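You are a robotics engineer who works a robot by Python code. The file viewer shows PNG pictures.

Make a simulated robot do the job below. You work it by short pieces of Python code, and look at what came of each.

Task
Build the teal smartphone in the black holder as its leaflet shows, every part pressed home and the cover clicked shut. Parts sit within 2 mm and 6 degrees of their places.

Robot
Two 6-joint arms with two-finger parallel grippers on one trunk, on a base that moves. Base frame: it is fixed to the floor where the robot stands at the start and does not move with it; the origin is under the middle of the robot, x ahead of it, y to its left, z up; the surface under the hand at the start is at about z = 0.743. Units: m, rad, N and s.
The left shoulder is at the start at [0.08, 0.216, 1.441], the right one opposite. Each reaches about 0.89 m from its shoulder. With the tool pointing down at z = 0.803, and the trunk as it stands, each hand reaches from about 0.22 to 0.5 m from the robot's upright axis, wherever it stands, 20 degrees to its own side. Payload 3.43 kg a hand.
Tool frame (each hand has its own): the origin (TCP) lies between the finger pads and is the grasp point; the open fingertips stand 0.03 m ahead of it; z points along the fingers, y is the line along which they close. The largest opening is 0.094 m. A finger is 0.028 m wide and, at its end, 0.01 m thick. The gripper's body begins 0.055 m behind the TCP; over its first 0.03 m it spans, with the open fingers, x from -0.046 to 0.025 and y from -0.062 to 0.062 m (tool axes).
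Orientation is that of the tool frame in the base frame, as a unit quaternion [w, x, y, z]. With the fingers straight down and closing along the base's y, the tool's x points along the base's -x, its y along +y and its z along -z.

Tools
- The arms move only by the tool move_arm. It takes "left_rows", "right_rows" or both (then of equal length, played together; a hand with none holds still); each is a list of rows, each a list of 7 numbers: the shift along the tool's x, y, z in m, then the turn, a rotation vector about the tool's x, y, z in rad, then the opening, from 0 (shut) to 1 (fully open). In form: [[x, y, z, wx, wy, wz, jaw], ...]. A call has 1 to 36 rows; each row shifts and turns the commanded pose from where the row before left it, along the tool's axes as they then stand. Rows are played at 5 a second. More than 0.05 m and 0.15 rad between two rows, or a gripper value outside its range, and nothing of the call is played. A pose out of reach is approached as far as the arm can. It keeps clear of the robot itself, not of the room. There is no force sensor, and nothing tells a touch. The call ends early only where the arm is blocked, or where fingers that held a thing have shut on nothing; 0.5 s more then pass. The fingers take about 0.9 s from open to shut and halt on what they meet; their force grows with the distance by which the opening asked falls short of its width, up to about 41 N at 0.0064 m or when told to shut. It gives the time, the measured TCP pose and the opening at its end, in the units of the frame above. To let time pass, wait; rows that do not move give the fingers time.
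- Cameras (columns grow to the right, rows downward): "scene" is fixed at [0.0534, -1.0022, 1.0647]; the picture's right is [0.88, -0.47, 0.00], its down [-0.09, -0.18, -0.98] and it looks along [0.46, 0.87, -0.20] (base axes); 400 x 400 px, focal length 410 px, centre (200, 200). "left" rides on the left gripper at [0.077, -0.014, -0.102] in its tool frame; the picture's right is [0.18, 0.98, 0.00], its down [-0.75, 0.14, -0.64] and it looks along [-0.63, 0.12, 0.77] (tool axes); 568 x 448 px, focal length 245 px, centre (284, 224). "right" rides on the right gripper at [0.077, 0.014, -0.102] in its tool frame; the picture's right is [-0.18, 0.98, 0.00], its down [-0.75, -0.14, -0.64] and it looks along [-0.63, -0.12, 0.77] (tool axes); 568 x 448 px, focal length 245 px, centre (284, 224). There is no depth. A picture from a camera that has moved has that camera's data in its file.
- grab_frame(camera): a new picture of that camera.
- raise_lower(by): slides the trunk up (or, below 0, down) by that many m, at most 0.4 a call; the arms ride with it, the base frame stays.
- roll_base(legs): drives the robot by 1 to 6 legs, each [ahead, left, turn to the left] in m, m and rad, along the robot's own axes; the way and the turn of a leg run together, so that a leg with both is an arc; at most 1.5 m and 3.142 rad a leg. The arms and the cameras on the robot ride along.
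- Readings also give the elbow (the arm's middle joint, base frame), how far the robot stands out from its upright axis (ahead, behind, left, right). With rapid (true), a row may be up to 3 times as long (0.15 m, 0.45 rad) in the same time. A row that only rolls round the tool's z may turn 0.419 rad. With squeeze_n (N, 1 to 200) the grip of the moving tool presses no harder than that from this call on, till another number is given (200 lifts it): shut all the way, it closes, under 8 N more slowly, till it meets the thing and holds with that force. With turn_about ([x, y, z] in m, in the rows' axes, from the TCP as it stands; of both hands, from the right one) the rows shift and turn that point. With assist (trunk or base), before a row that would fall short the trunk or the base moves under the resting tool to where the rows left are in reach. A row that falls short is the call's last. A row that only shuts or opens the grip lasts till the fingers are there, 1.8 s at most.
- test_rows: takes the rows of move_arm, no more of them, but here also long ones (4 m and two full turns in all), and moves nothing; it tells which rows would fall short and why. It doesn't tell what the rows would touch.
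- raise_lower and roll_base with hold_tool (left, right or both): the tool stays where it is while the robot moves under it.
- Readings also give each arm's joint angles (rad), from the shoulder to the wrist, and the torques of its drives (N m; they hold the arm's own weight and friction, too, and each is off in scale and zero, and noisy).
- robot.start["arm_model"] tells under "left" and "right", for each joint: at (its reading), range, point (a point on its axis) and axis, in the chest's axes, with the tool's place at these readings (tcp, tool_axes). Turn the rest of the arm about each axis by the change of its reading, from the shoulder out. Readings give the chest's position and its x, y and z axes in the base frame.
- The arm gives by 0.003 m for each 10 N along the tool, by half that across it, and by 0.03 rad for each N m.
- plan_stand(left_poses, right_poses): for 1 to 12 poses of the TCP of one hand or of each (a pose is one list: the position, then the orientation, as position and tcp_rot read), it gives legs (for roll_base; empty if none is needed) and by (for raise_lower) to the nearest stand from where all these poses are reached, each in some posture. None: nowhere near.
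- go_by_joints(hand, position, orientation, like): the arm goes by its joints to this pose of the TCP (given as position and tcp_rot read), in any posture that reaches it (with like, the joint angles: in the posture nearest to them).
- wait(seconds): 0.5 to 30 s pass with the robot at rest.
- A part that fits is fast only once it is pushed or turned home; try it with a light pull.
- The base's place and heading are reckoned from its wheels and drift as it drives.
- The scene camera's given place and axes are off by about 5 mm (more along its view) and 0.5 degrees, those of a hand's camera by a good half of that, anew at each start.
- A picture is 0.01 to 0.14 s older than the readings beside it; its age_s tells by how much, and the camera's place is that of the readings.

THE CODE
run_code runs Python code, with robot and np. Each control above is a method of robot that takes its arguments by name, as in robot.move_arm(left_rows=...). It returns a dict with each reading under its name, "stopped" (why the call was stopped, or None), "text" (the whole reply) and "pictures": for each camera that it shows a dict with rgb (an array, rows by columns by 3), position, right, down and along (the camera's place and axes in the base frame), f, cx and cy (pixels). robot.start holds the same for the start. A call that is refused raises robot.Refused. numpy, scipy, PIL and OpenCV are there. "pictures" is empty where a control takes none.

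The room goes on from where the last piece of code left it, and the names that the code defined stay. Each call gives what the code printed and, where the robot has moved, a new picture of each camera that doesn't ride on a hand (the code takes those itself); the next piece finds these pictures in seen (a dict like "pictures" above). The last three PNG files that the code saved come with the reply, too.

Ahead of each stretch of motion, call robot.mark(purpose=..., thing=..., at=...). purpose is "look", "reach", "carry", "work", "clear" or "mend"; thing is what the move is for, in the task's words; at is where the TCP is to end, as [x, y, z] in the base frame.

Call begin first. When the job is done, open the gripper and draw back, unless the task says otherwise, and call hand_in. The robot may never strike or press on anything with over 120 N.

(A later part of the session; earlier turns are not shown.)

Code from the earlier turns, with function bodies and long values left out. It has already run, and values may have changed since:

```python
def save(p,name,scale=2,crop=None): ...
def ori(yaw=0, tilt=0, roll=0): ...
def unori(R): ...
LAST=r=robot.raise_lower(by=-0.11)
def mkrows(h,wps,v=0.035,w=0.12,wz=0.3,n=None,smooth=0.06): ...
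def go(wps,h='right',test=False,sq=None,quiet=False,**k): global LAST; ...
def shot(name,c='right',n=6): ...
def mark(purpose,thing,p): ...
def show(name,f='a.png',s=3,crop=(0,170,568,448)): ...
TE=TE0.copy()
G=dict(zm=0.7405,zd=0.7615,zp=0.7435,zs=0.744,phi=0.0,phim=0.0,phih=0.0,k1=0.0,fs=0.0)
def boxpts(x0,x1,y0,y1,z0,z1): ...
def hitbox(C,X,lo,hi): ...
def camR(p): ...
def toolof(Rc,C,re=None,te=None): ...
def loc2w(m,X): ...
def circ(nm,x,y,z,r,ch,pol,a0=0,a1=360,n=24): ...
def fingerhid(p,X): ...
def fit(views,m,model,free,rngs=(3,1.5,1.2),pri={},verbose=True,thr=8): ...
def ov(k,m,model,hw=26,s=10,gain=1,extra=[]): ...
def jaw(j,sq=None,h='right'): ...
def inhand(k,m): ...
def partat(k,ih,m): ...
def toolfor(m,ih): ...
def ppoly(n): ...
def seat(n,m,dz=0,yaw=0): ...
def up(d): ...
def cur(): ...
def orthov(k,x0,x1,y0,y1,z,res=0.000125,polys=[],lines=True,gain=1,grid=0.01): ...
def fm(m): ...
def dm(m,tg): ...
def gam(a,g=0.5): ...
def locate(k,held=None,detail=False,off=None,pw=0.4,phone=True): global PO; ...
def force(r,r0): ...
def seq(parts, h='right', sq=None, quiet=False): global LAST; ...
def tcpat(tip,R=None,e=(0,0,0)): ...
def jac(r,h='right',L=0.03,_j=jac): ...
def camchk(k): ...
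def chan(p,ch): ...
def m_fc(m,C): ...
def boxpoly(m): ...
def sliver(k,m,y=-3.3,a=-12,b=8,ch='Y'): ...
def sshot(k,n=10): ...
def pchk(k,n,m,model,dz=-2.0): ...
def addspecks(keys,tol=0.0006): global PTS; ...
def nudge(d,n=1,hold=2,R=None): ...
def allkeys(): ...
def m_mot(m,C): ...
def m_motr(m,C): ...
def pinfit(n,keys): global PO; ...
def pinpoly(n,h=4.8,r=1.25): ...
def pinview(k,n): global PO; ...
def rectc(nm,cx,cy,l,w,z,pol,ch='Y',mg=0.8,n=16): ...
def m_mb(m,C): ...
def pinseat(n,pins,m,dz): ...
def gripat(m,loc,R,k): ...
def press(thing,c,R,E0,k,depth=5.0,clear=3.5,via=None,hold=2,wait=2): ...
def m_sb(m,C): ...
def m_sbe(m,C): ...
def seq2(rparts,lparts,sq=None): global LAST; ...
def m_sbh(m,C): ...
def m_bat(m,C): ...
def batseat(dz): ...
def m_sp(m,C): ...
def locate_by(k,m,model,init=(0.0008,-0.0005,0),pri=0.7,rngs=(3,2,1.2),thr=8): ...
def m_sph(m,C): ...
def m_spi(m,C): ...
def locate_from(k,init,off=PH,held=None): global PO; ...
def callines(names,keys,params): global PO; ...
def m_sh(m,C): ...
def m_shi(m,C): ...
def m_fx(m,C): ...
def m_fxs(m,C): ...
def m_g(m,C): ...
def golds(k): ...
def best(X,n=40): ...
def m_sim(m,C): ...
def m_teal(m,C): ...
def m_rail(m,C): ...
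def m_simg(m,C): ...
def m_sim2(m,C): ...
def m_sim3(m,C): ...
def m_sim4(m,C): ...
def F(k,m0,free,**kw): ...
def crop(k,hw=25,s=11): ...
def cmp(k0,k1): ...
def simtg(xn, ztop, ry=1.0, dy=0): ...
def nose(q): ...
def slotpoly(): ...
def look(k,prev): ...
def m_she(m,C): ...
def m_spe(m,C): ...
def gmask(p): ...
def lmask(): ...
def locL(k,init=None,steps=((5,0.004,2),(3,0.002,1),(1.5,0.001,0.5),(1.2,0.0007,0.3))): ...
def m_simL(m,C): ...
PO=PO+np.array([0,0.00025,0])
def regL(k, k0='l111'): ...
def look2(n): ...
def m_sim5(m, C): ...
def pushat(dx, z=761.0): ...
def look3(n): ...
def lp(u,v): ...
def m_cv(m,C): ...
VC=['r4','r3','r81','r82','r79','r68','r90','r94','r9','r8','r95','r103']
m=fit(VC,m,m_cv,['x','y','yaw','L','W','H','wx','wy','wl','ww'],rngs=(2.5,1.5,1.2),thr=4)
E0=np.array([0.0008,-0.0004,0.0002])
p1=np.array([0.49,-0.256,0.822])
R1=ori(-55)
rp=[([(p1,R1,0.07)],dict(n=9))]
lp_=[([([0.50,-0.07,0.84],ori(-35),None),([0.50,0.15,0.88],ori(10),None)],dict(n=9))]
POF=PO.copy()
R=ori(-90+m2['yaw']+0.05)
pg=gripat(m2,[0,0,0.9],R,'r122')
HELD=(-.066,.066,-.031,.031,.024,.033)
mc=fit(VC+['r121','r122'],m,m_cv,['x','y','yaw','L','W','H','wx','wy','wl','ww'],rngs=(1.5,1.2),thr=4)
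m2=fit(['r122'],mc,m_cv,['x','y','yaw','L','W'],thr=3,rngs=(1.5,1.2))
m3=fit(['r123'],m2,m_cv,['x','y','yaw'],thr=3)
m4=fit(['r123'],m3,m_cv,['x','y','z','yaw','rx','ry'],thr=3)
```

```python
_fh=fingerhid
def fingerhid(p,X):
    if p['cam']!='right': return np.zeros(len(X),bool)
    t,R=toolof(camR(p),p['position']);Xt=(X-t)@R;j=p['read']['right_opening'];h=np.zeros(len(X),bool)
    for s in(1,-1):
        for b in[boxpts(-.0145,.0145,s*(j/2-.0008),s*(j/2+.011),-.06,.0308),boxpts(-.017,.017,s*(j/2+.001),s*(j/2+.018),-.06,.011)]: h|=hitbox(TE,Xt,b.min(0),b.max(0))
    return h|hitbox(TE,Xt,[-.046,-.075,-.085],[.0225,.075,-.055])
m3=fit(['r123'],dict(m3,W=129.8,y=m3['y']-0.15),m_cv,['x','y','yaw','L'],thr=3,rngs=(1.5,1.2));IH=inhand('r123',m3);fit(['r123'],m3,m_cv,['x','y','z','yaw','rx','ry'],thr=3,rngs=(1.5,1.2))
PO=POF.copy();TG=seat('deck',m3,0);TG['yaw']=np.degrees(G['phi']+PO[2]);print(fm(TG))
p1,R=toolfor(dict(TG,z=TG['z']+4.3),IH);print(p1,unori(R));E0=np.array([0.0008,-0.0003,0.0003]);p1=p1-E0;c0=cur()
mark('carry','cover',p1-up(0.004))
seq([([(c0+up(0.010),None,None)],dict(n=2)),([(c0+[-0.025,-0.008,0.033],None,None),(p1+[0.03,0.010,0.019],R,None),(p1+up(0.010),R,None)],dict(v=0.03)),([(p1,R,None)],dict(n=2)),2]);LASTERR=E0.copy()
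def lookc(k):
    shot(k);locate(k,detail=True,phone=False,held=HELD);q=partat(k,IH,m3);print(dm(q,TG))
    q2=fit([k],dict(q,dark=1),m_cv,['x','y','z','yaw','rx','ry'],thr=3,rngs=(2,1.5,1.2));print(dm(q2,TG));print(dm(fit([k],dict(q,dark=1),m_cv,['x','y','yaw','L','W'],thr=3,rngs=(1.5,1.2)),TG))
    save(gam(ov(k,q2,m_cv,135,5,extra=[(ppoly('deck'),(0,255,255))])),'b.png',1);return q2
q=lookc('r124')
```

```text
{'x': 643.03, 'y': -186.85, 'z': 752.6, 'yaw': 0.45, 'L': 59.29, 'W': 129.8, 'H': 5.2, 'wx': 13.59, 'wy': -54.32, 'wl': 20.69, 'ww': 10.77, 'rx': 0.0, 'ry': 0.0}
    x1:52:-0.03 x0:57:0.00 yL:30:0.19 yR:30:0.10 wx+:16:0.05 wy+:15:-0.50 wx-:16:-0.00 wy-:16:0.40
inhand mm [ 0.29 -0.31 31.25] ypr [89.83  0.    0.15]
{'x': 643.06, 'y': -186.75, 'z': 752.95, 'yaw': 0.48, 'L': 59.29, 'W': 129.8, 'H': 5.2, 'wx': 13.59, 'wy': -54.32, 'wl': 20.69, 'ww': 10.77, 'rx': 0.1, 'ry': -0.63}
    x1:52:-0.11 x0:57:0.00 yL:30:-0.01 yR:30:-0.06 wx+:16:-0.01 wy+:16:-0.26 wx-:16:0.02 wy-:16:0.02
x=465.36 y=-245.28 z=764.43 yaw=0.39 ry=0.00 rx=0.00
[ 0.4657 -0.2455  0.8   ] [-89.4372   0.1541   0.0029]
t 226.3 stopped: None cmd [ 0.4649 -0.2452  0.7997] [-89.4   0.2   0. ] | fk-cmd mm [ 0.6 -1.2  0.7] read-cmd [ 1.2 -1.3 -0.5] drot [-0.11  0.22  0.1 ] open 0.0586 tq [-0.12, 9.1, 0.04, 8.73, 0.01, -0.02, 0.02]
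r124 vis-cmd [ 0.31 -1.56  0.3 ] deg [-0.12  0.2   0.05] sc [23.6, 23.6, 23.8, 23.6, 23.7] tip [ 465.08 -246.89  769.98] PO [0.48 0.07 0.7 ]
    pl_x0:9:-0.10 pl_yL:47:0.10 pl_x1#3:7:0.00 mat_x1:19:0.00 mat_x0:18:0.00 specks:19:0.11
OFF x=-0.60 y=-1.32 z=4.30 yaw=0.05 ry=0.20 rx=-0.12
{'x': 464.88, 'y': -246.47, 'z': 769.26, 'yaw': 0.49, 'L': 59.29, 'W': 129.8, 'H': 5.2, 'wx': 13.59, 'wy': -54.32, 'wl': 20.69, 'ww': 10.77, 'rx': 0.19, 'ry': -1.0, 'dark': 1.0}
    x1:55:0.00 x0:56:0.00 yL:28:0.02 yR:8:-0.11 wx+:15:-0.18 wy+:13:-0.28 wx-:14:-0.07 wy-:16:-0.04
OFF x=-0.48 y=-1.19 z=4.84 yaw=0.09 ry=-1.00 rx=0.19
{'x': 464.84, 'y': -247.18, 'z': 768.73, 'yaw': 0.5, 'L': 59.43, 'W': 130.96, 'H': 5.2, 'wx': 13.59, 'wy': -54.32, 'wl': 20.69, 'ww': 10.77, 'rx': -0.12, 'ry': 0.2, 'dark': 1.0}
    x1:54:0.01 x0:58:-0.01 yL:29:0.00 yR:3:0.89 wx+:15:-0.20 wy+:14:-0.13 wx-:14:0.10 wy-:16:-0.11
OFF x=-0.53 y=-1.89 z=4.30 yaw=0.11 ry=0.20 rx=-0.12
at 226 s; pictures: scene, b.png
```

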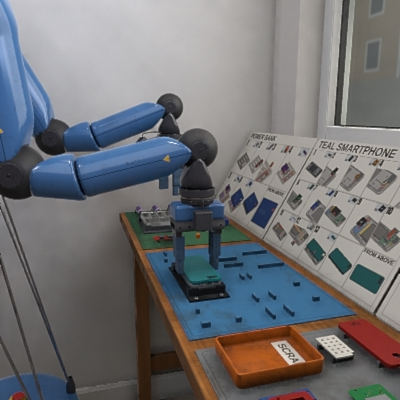

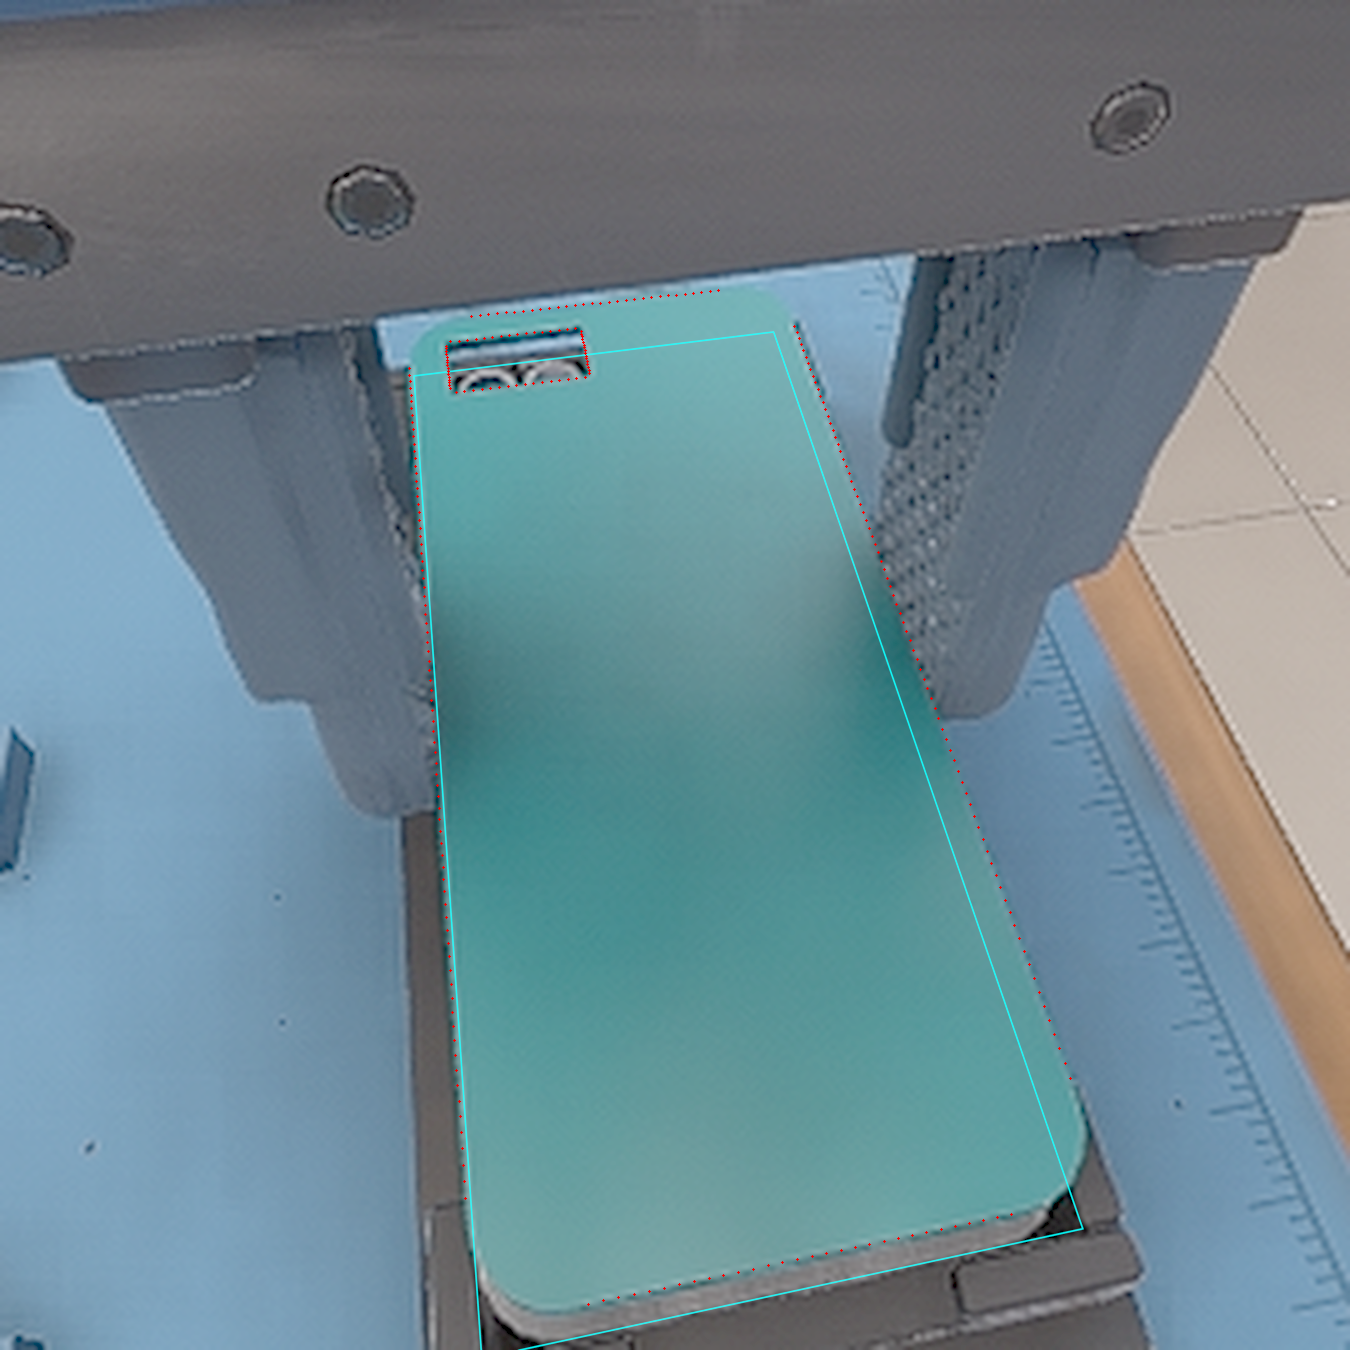

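```python
nudge([0.3,0.7,-1.9],n=1,hold=3);q=lookc('r125')
```

```text
t 227.2 stopped: None cmd [ 0.4652 -0.2445  0.7978] [-89.4   0.2   0. ] | fk-cmd mm [ 0.8 -1.3  1. ] read-cmd [ 0.9 -1.7  1. ] drot [-0.11  0.22  0.1 ] open 0.0586 tq [0.09, 9.63, 0.02, 8.13, 0.02, 0.1, 0.01]
r125 vis-cmd [ 0.65 -1.22  0.47] deg [-0.1   0.16  0.05] sc [21.1, 21.1, 21.2, 21.1, 21.1] tip [ 465.74 -245.84  768.25] PO [0.48 0.07 0.7 ]
    pl_x0:9:-0.10 pl_yL:54:0.10 pl_x1#3:8:-0.05 mat_x1:19:0.00 mat_x0:20:0.00 specks:17:0.13
OFF x=0.07 y=-0.27 z=2.57 yaw=0.05 ry=0.16 rx=-0.10
{'x': 465.52, 'y': -245.44, 'z': 767.46, 'yaw': 0.45, 'L': 59.29, 'W': 129.8, 'H': 5.2, 'wx': 13.59, 'wy': -54.32, 'wl': 20.69, 'ww': 10.77, 'rx': -0.01, 'ry': -0.37, 'dark': 1.0}
    x1:55:-0.00 x0:57:-0.01 yL:30:0.01 yR:4:0.35 wx+:16:-0.36 wy+:14:-0.16 wx-:16:0.02 wy-:16:-0.09
OFF x=0.16 y=-0.15 z=3.03 yaw=0.06 ry=-0.37 rx=-0.01
{'x': 465.47, 'y': -245.96, 'z': 767.0, 'yaw': 0.46, 'L': 59.47, 'W': 130.7, 'H': 5.2, 'wx': 13.59, 'wy': -54.32, 'wl': 20.69, 'ww': 10.77, 'rx': -0.1, 'ry': 0.16, 'dark': 1.0}
    x1:55:0.01 x0:57:-0.01 yL:30:0.02 yR:3:0.04 wx+:16:-0.29 wy+:14:-0.21 wx-:16:0.14 wy-:16:-0.13
OFF x=0.11 y=-0.68 z=2.57 yaw=0.06 ry=0.16 rx=-0.10
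at 227 s; pictures: scene, b.png
```

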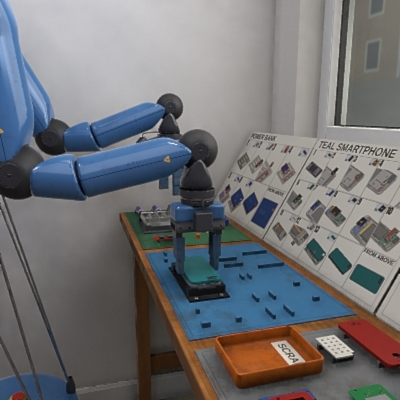

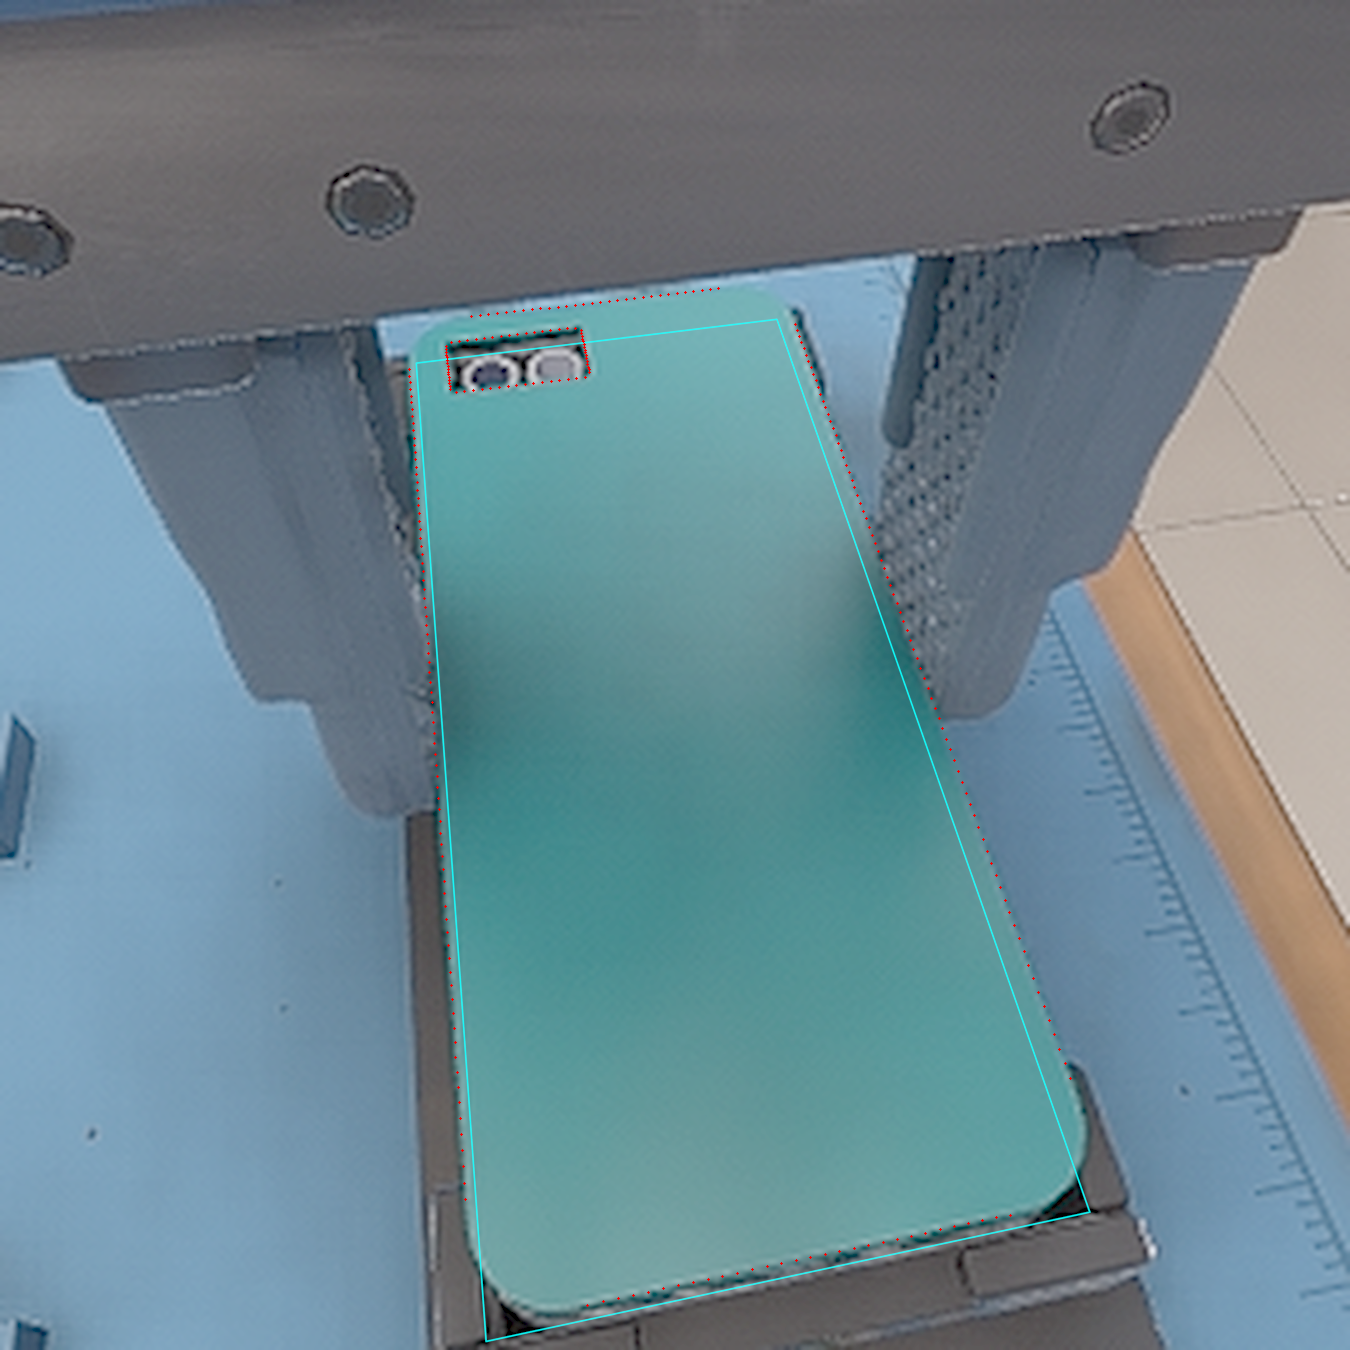

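```python
r0=LAST;nudge([-0.1,0.05,-2.4],n=2,hold=2);print(force(LAST,r0));q=lookc('r126')
```

```text
t 228.1 stopped: None cmd [ 0.4651 -0.2444  0.7954] [-89.4   0.2   0. ] | fk-cmd mm [ 1.3 -0.7  1.2] read-cmd [ 1.7 -1.1  0.5] drot [-0.11  0.22  0.1 ] open 0.0586 tq [0.0, 8.69, 0.1, 8.32, 0.03, 0.05, 0.01]
[ 0.4 -0.1  0.1]
r126 vis-cmd [ 0.99 -1.3   0.98] deg [-0.11  0.13  0.04] sc [23.1, 23.1, 23.2, 23.1, 23.1] tip [ 465.99 -245.88  766.36] PO [0.48 0.07 0.7 ]
    pl_x0:9:-0.20 pl_yL:54:0.05 pl_x1#3:8:-0.15 mat_x1:18:0.00 mat_x0:19:-0.00 specks:19:0.11
OFF x=0.32 y=-0.31 z=0.68 yaw=0.04 ry=0.13 rx=-0.11
{'x': 465.77, 'y': -245.46, 'z': 765.54, 'yaw': 0.46, 'L': 59.29, 'W': 129.8, 'H': 5.2, 'wx': 13.59, 'wy': -54.32, 'wl': 20.69, 'ww': 10.77, 'rx': 0.04, 'ry': -0.68, 'dark': 1.0}
    x1:55:0.02 x0:57:-0.00 yL:30:0.00 yR:4:0.26 wx+:16:-0.23 wy+:11:0.26 wx-:16:0.19 wy-:16:-0.05
OFF x=0.41 y=-0.18 z=1.11 yaw=0.07 ry=-0.68 rx=0.04
{'x': 465.73, 'y': -245.94, 'z': 765.11, 'yaw': 0.46, 'L': 59.43, 'W': 130.58, 'H': 5.2, 'wx': 13.59, 'wy': -54.32, 'wl': 20.69, 'ww': 10.77, 'rx': -0.11, 'ry': 0.13, 'dark': 1.0}
    x1:55:0.02 x0:57:-0.02 yL:30:0.01 yR:3:0.18 wx+:16:-0.27 wy+:12:0.36 wx-:15:0.27 wy-:16:0.04
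OFF x=0.37 y=-0.65 z=0.68 yaw=0.07 ry=0.13 rx=-0.11
at 228 s; pictures: scene, b.png
```

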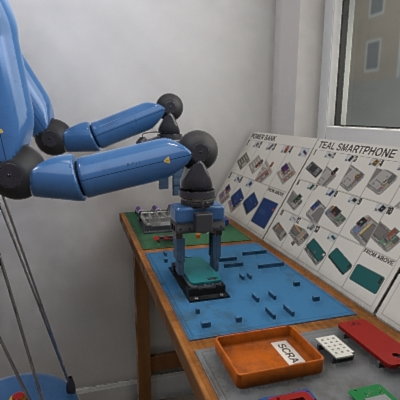

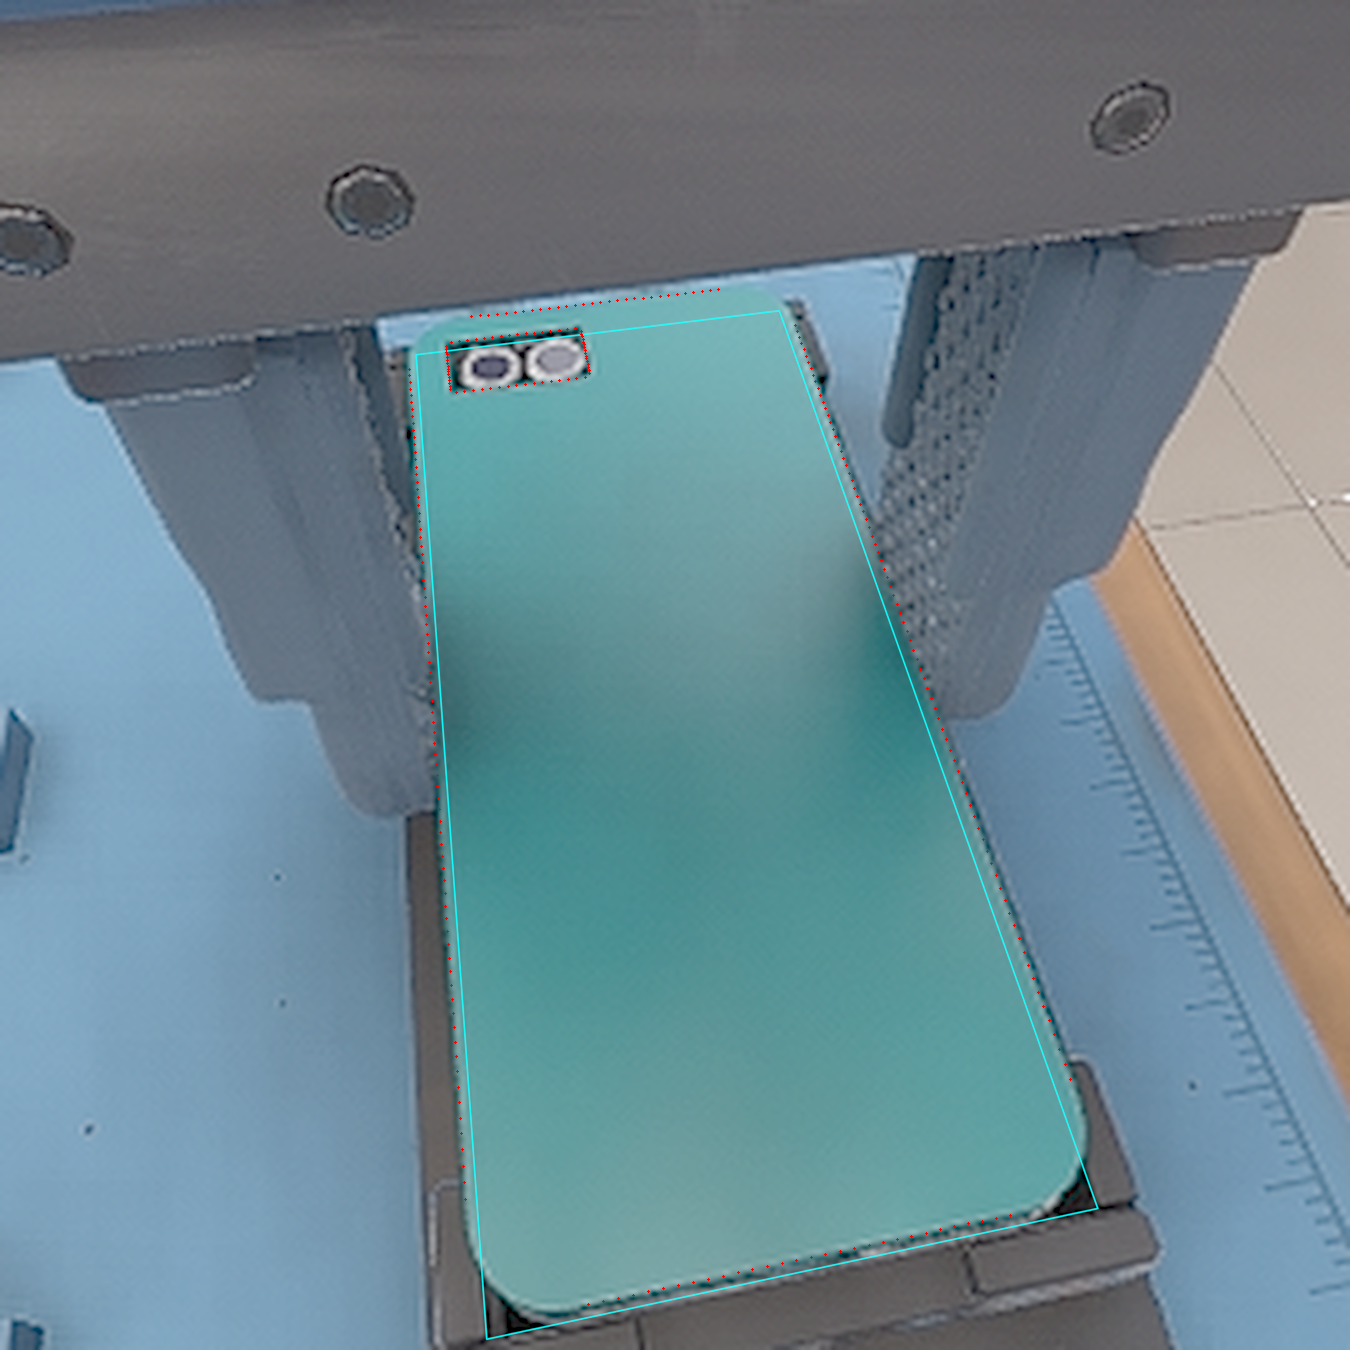

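```python
seq([([(cur()+[-0.0003,0.0002,0],None,None)],dict(n=1)),1]);mark('clear','cover',cur());jaw(0.068,sq=20)
def restc(k,m0):
    shot(k);locate(k,detail=True,phone=False,held=HELD)
    q2=fit([k],dict(m0,dark=1,L=59.4),m_cv2,['x','y','z','yaw','rx','ry'],thr=3,rngs=(2.5,1.5,1.2),pri=dict(ry=0.5));print(dm(q2,TG))
    save(gam(ov(k,q2,m_cv2,135,5,extra=[(ppoly('deck'),(0,255,255))])),'b.png',1);return q2
def m_cv2(m,C): return [(nm,X,N,'gb' if nm=='yR' else ch,pol) for nm,X,N,ch,pol in m_cv(m,C) if nm not in('wy+',)]
print(dm(fit(['r126'],dict(q,L=59.4),m_cv2,['x','y','z','yaw','rx','ry'],thr=3,rngs=(1.5,1.2),pri=dict(ry=0.5)),TG))
q=restc('r127',q)
```

```text
t 228.6 stopped: None cmd [ 0.4648 -0.2442  0.7954] [-89.4   0.2   0. ] | fk-cmd mm [ 1.2 -0.8  1.2] read-cmd [ 1.9 -1.3  0.5] drot [-0.11  0.22  0.1 ] open 0.0586 tq [0.03, 8.8, 0.03, 7.99, 0.02, 0.1, 0.01]
t 229.2 stopped: None cmd [ 0.4648 -0.2442  0.7954] [-89.4   0.2   0. ] | fk-cmd mm [ 1.5 -1.3  1.2] read-cmd [ 2.1 -1.3  0. ] drot [-0.11  0.22  0.1 ] open 0.0679 tq [0.1, 9.48, 0.07, 8.07, 0.05, 0.03, -0.01]
{'x': 465.75, 'y': -245.5, 'z': 765.32, 'yaw': 0.47, 'L': 59.4, 'W': 129.8, 'H': 5.2, 'wx': 13.59, 'wy': -54.32, 'wl': 20.69, 'ww': 10.77, 'rx': -0.04, 'ry': -0.62, 'dark': 1.0}
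    x1:55:0.00 x0:57:0.00 yL:30:-0.01 yR:30:-0.09 wx+:16:-0.19 wx-:16:0.19 wy-:16:0.10
OFF x=0.39 y=-0.22 z=0.89 yaw=0.08 ry=-0.62 rx=-0.04
r127 vis-cmd [ 1.44 -1.51  0.51] deg [-0.12  0.15  0.02] sc [5.4, 23.3, 23.2, 23.3, 23.3] tip [ 466.13 -245.89  765.89] PO [0.48 0.07 0.7 ]
    pl_x0:9:-0.10 pl_yL:54:-0.00 pl_x1#3:8:-0.05 mat_x1:17:0.00 mat_x0:18:0.10 specks:19:0.12
{'x': 465.63, 'y': -245.51, 'z': 765.21, 'yaw': 0.43, 'L': 59.4, 'W': 129.8, 'H': 5.2, 'wx': 13.59, 'wy': -54.32, 'wl': 20.69, 'ww': 10.77, 'rx': -0.07, 'ry': -0.67, 'dark': 1.0}
    x1:80:0.00 x0:80:0.01 yL:30:0.00 yR:30:-0.11 wx+:16:-0.21 wx-:16:-0.04 wy-:16:0.29
OFF x=0.26 y=-0.22 z=0.78 yaw=0.04 ry=-0.67 rx=-0.07
at 229 s; pictures: scene, b.png
```

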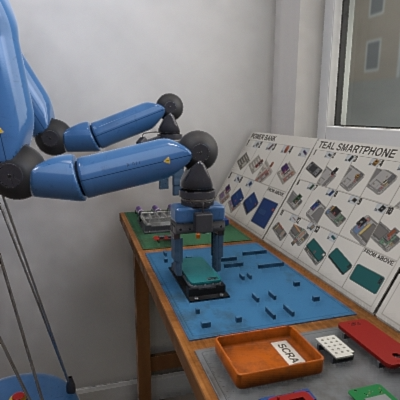

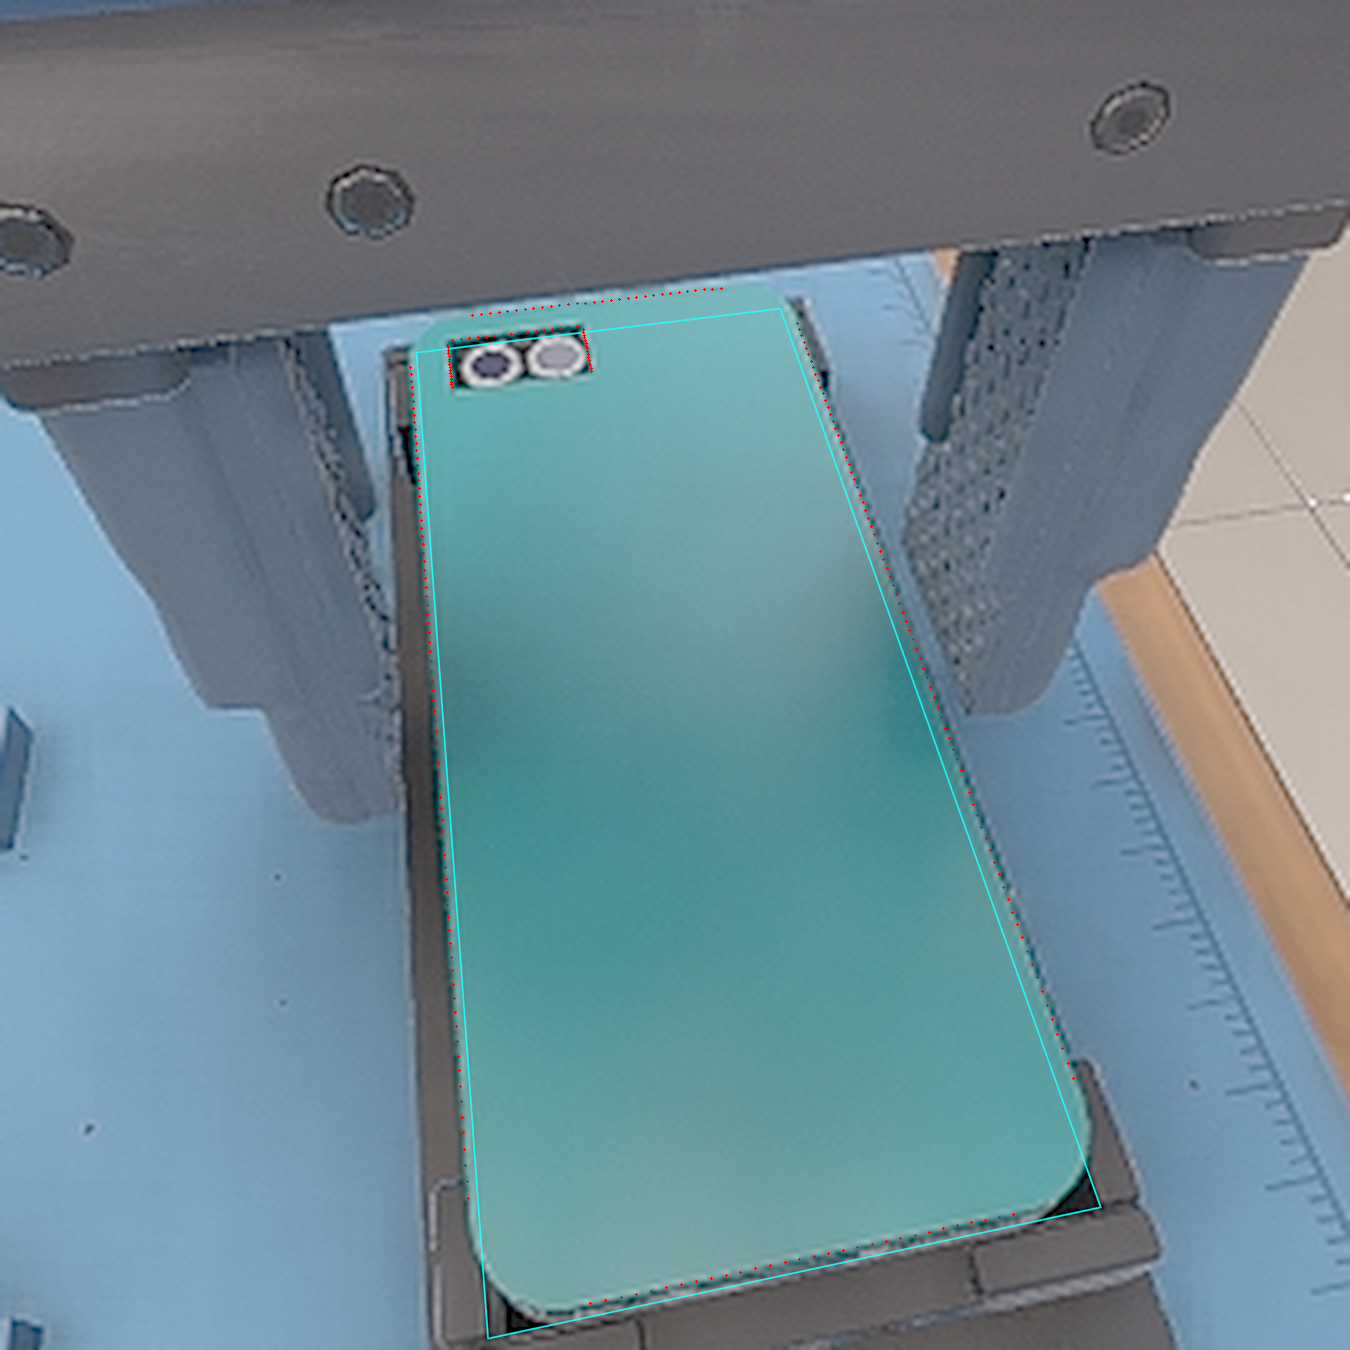

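```python
R=ori(-89.5,0.1,0);E0=np.array([0.0012,-0.001,0.0003]);c=np.array([465.4,-245.3,769.5]);mark('work','cover',tcpat(c,R,E0));r0=LAST
seq([([(tcpat(c+[0,0,5],R,E0),R,None)],dict(n=2)),([(tcpat(c+[0,0,5.1],R,E0),None,0.03)],dict(n=2)),2,([(tcpat(c+[0,0,-10],R,E0),None,None)],dict(n=5)),2],sq=20);print(force(LAST,r0))
LASTERR=E0+up(0.010);q=restc('r128',dict(q,z=764.7))
```

```text
t 233.5 stopped: None cmd [ 0.4642 -0.2442  0.7892] [-89.5   0.1   0. ] | fk-cmd mm [ 2.1 -2.3  9. ] read-cmd [ 1.6 -1.2 10.4] drot [-0.13 -0.11  0.08] open 0.0296 tq [-0.44, 1.98, 0.14, 0.35, 0.38, 1.08, 0.02]
[-4.5 -0.7 27.6]
r128 vis-cmd [ 0.7  -1.81 10.45] deg [-0.17 -0.08  0.09] sc [2.5, 20.3, 25.1, 25.2, 19.5] tip [ 464.95 -246.2   769.65] PO [0.48 0.07 0.7 ]
    pl_x0:9:-0.00 pl_yL:51:-0.00 pl_x1#3:7:-0.20 mat_x1:20:0.00 mat_x0:22:0.20 specks:21:0.10
{'x': 465.25, 'y': -245.43, 'z': 764.16, 'yaw': 0.46, 'L': 59.4, 'W': 129.8, 'H': 5.2, 'wx': 13.59, 'wy': -54.32, 'wl': 20.69, 'ww': 10.77, 'rx': -0.18, 'ry': -0.7, 'dark': 1.0}
    x1:36:-0.00 x0:34:-0.01 yL:28:0.02 yR:22:0.01 wx-:16:0.01 wy-:6:0.11
OFF x=-0.12 y=-0.15 z=-0.27 yaw=0.06 ry=-0.70 rx=-0.18
at 234 s; pictures: scene, b.png
```

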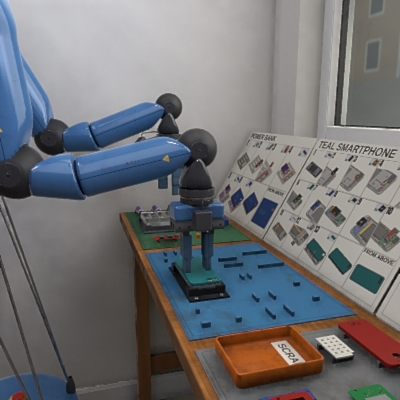

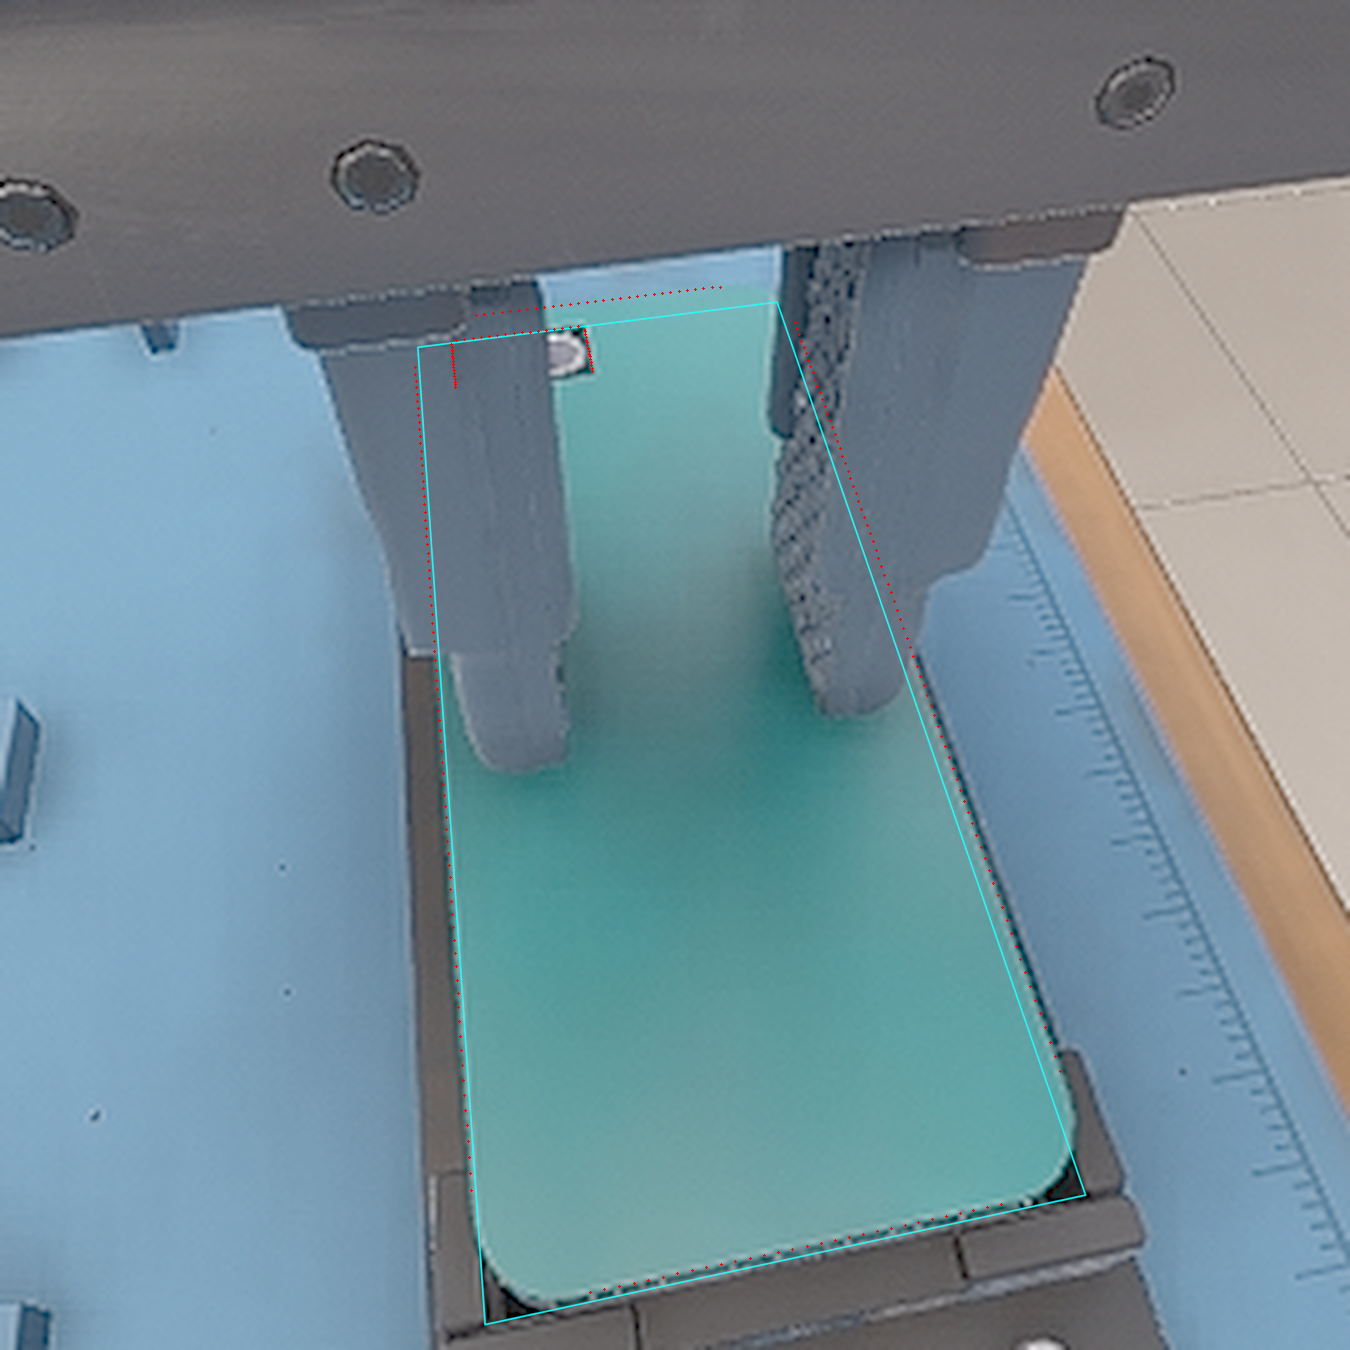

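```python
p1=tcpat(c+[0,0,4.5],R,E0);mark('clear','cover',p1)
seq([([(p1-up(0.0012),None,None)],dict(n=3)),([(p1,None,0.068)],dict(n=2)),1],sq=20);LASTERR=E0.copy()
q=restc('r129',q)
Xw=loc2w(q,[13.6,-54.3,5.2]);save(np.hstack([gam(orthov(k,0.46,0.50,-0.318,-0.285,0.7696,res=0.00005,lines=False,grid=0.005)) for k in('r127','r129')]),'a.png',1)
```

```text
t 235.4 stopped: None cmd [ 0.4642 -0.2442  0.8037] [-89.5   0.1   0. ] | fk-cmd mm [ 1.3 -1.4  0.6] read-cmd [ 0.7 -2.9 -1.1] drot [-0.1   0.31  0.08] open 0.0676 tq [0.08, 9.29, 0.07, 8.16, 0.02, 0.06, 0.0]
r129 vis-cmd [ 1.08 -1.96  0.23] deg [-0.13  0.2   0.08] sc [5.2, 23.0, 22.9, 23.0, 22.9] tip [ 465.18 -246.33  773.93] PO [0.48 0.07 0.7 ]
    pl_x0:9:-0.30 pl_yL:52:-0.00 pl_x1#3:7:-0.10 mat_x1:22:0.00 mat_x0:18:0.10 specks:19:0.10
{'x': 465.26, 'y': -245.38, 'z': 764.36, 'yaw': 0.49, 'L': 59.4, 'W': 129.8, 'H': 5.2, 'wx': 13.59, 'wy': -54.32, 'wl': 20.69, 'ww': 10.77, 'rx': -0.17, 'ry': -0.69, 'dark': 1.0}
    x1:80:0.01 x0:80:0.00 yL:28:-0.01 yR:30:0.03 wx+:16:-0.20 wx-:16:0.15 wy-:15:0.08
OFF x=-0.10 y=-0.10 z=-0.07 yaw=0.09 ry=-0.69 rx=-0.17
at 235 s; pictures: scene, b.png, a.png
```

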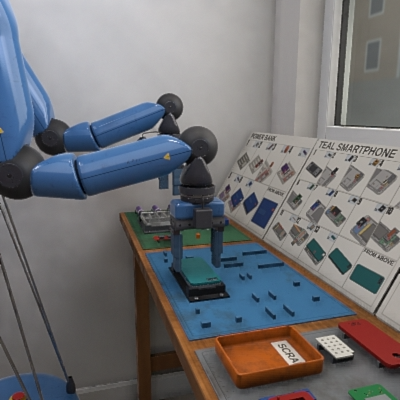

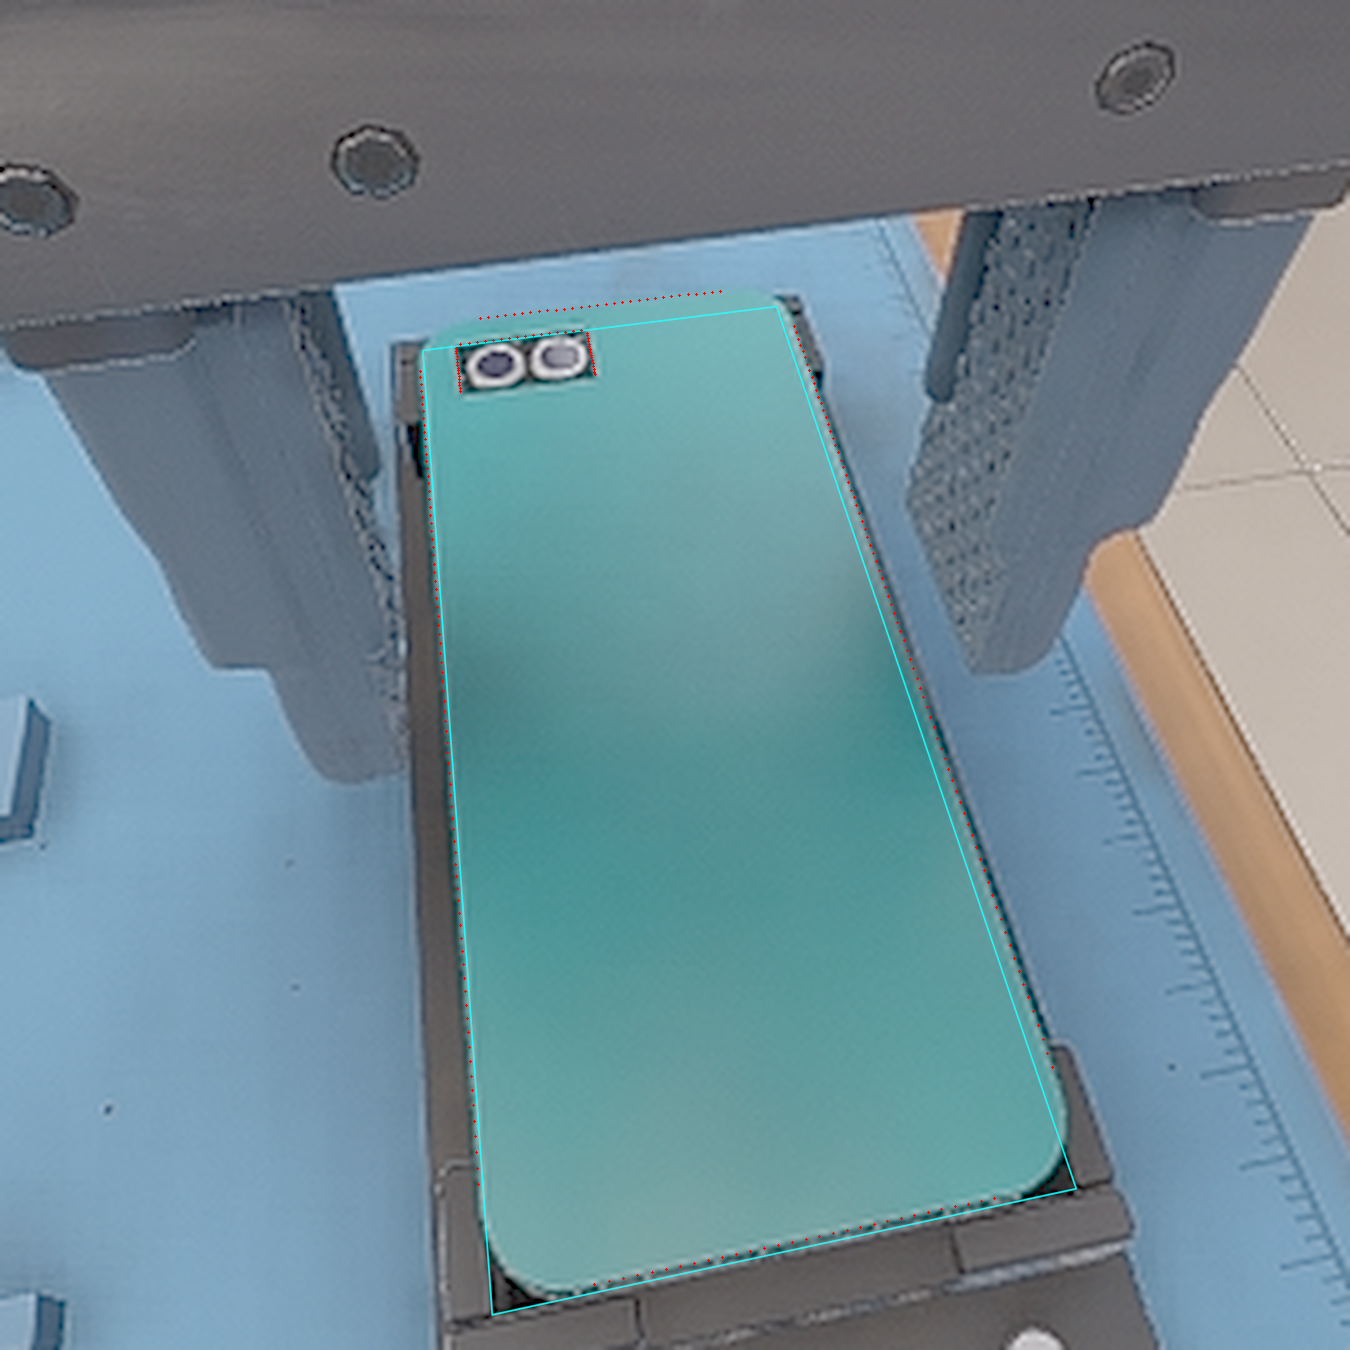

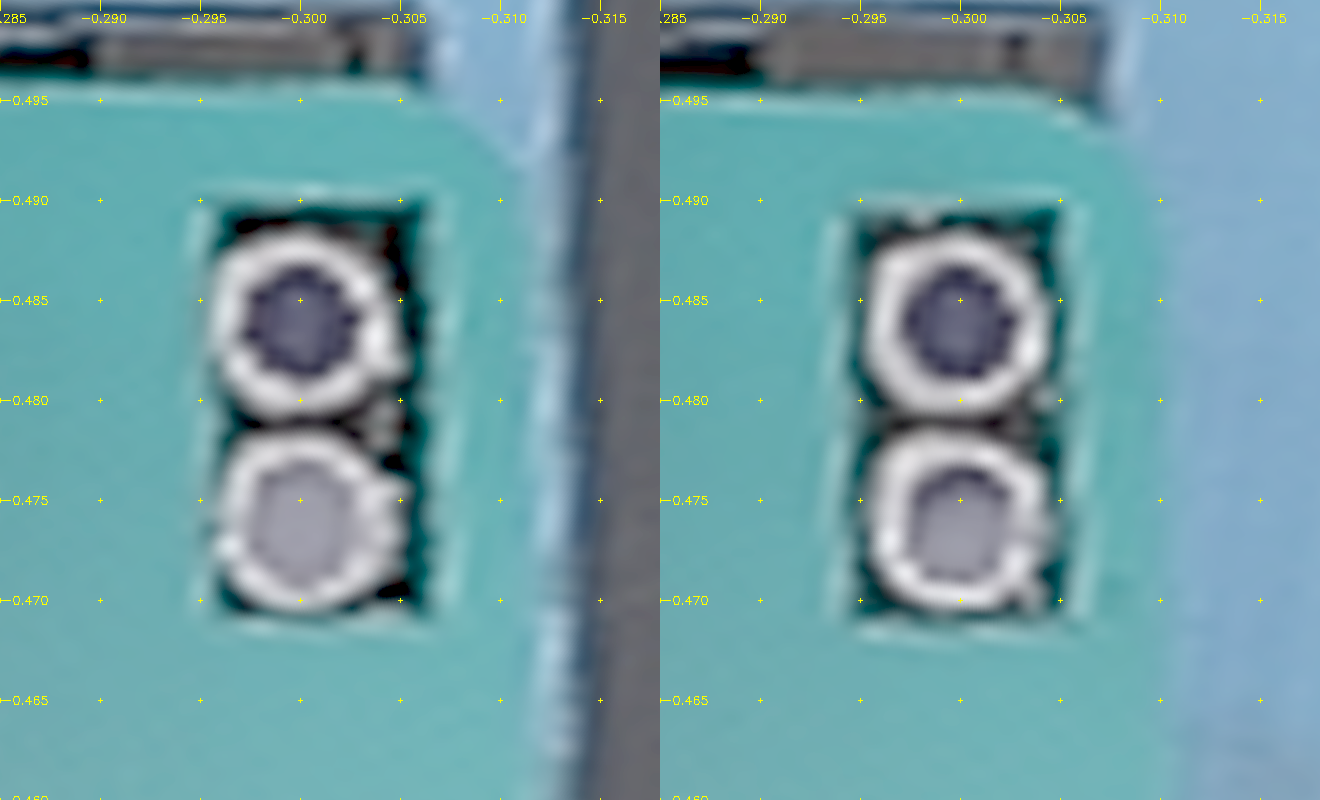

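```python
qc=dict(q,rx=0,ry=0);R=ori(-90+qc['yaw']-0.05,0.1,0.1);pg=gripat(qc,[0,0,1.5],R,'r129');mark('work','cover',pg)
seq([([(pg,R,0.065)],dict(n=2)),1]);jaw(0,sq=8)
def lens(k):
    return fit([k],dict(x=478.9,y=-299.6,z=770.0,yaw=0.4,r=3.1),lambda m,C:circ('a',4.98,0,0,m['r'],'Y',1)+circ('b',-4.98,0,0,m['r'],'Y',1),['x','z'],rngs=(2,1.5,1.0),verbose=False)['z']
q1=restc('r130',q);r0=LAST
nudge([0,0,1.6],n=1,hold=2);print(force(LAST,r0));q2=restc('r131',dict(q1,z=q1['z']+1.1))
print('lens z',[round(lens(k),2) for k in('r127','r129','r130','r131')])
save(np.hstack([gam(orthov(k,0.46,0.50,-0.318,-0.285,0.7696,res=0.00005,lines=False,grid=0.005)) for k in('r130','r131')]),'a.png',1)
```

```text
t 236.1 stopped: None cmd [ 0.4645 -0.2433  0.7956] [-89.6   0.1   0.1] | fk-cmd mm [ 1.  -1.7  1. ] read-cmd [ 1.9 -2.1  0.6] drot [-0.1   0.41  0.14] open 0.0648 tq [0.27, 8.53, 0.13, 8.59, 0.07, 0.11, -0.03]
t 236.9 stopped: None cmd [ 0.4645 -0.2433  0.7956] [-89.6   0.1   0.1] | fk-cmd mm [ 0.6 -1.7  0.8] read-cmd [ 1.1 -1.   0.1] drot [-0.21 -0.09 -0.02] open 0.059 tq [0.05, 9.21, 0.14, 7.92, 0.05, 0.13, -0.02]
r130 vis-cmd [ 0.8  -1.78  0.68] deg [-0.26 -0.    0.13] sc [4.0, 23.5, 23.5, 23.5, 23.4] tip [ 465.39 -245.28  766.31] PO [0.48 0.07 0.7 ]
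    pl_x0:9:0.00 pl_yL:57:0.10 pl_x1#3:8:-0.15 mat_x1:19:0.00 mat_x0:18:-0.00 specks:18:0.09
{'x': 465.16, 'y': -245.29, 'z': 764.24, 'yaw': 0.47, 'L': 59.4, 'W': 129.8, 'H': 5.2, 'wx': 13.59, 'wy': -54.32, 'wl': 20.69, 'ww': 10.77, 'rx': -0.24, 'ry': -0.67, 'dark': 1.0}
    x1:56:0.01 x0:58:-0.01 yL:29:0.01 yR:30:-0.03 wx+:16:-0.35 wx-:16:0.05 wy-:16:0.17
OFF x=-0.21 y=-0.00 z=-0.19 yaw=0.08 ry=-0.67 rx=-0.24
t 237.7 stopped: None cmd [ 0.4645 -0.2433  0.7972] [-89.6   0.1   0.1] | fk-cmd mm [ 1.1 -1.7  0.2] read-cmd [ 1.2 -0.9 -1. ] drot [-0.22  0.07 -0.02] open 0.0586 tq [0.1, 10.12, -0.03, 9.14, 0.01, -0.04, 0.0]
[ 0.8  0.  -4.2]
r131 vis-cmd [ 0.95 -1.81 -0.5 ] deg [-0.26  0.03  0.13] sc [23.1, 23.0, 23.0, 23.0, 23.2] tip [ 465.52 -245.3   766.73] PO [0.48 0.07 0.7 ]
    pl_x0:9:-0.10 pl_yL:57:-0.00 pl_x1#3:8:0.00 mat_x1:18:0.00 mat_x0:17:-0.00 specks:19:0.13
{'x': 465.28, 'y': -245.31, 'z': 764.64, 'yaw': 0.45, 'L': 59.4, 'W': 129.8, 'H': 5.2, 'wx': 13.59, 'wy': -54.32, 'wl': 20.69, 'ww': 10.77, 'rx': -0.22, 'ry': -0.6, 'dark': 1.0}
    x1:55:0.00 x0:57:0.00 yL:29:0.01 yR:30:-0.10 wx+:16:-0.30 wx-:16:0.06 wy-:16:0.20
OFF x=-0.08 y=-0.03 z=0.21 yaw=0.06 ry=-0.60 rx=-0.22
lens z [770.04, 769.92, 769.83, 770.26]
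at 238 s; pictures: scene, b.png, a.png
```

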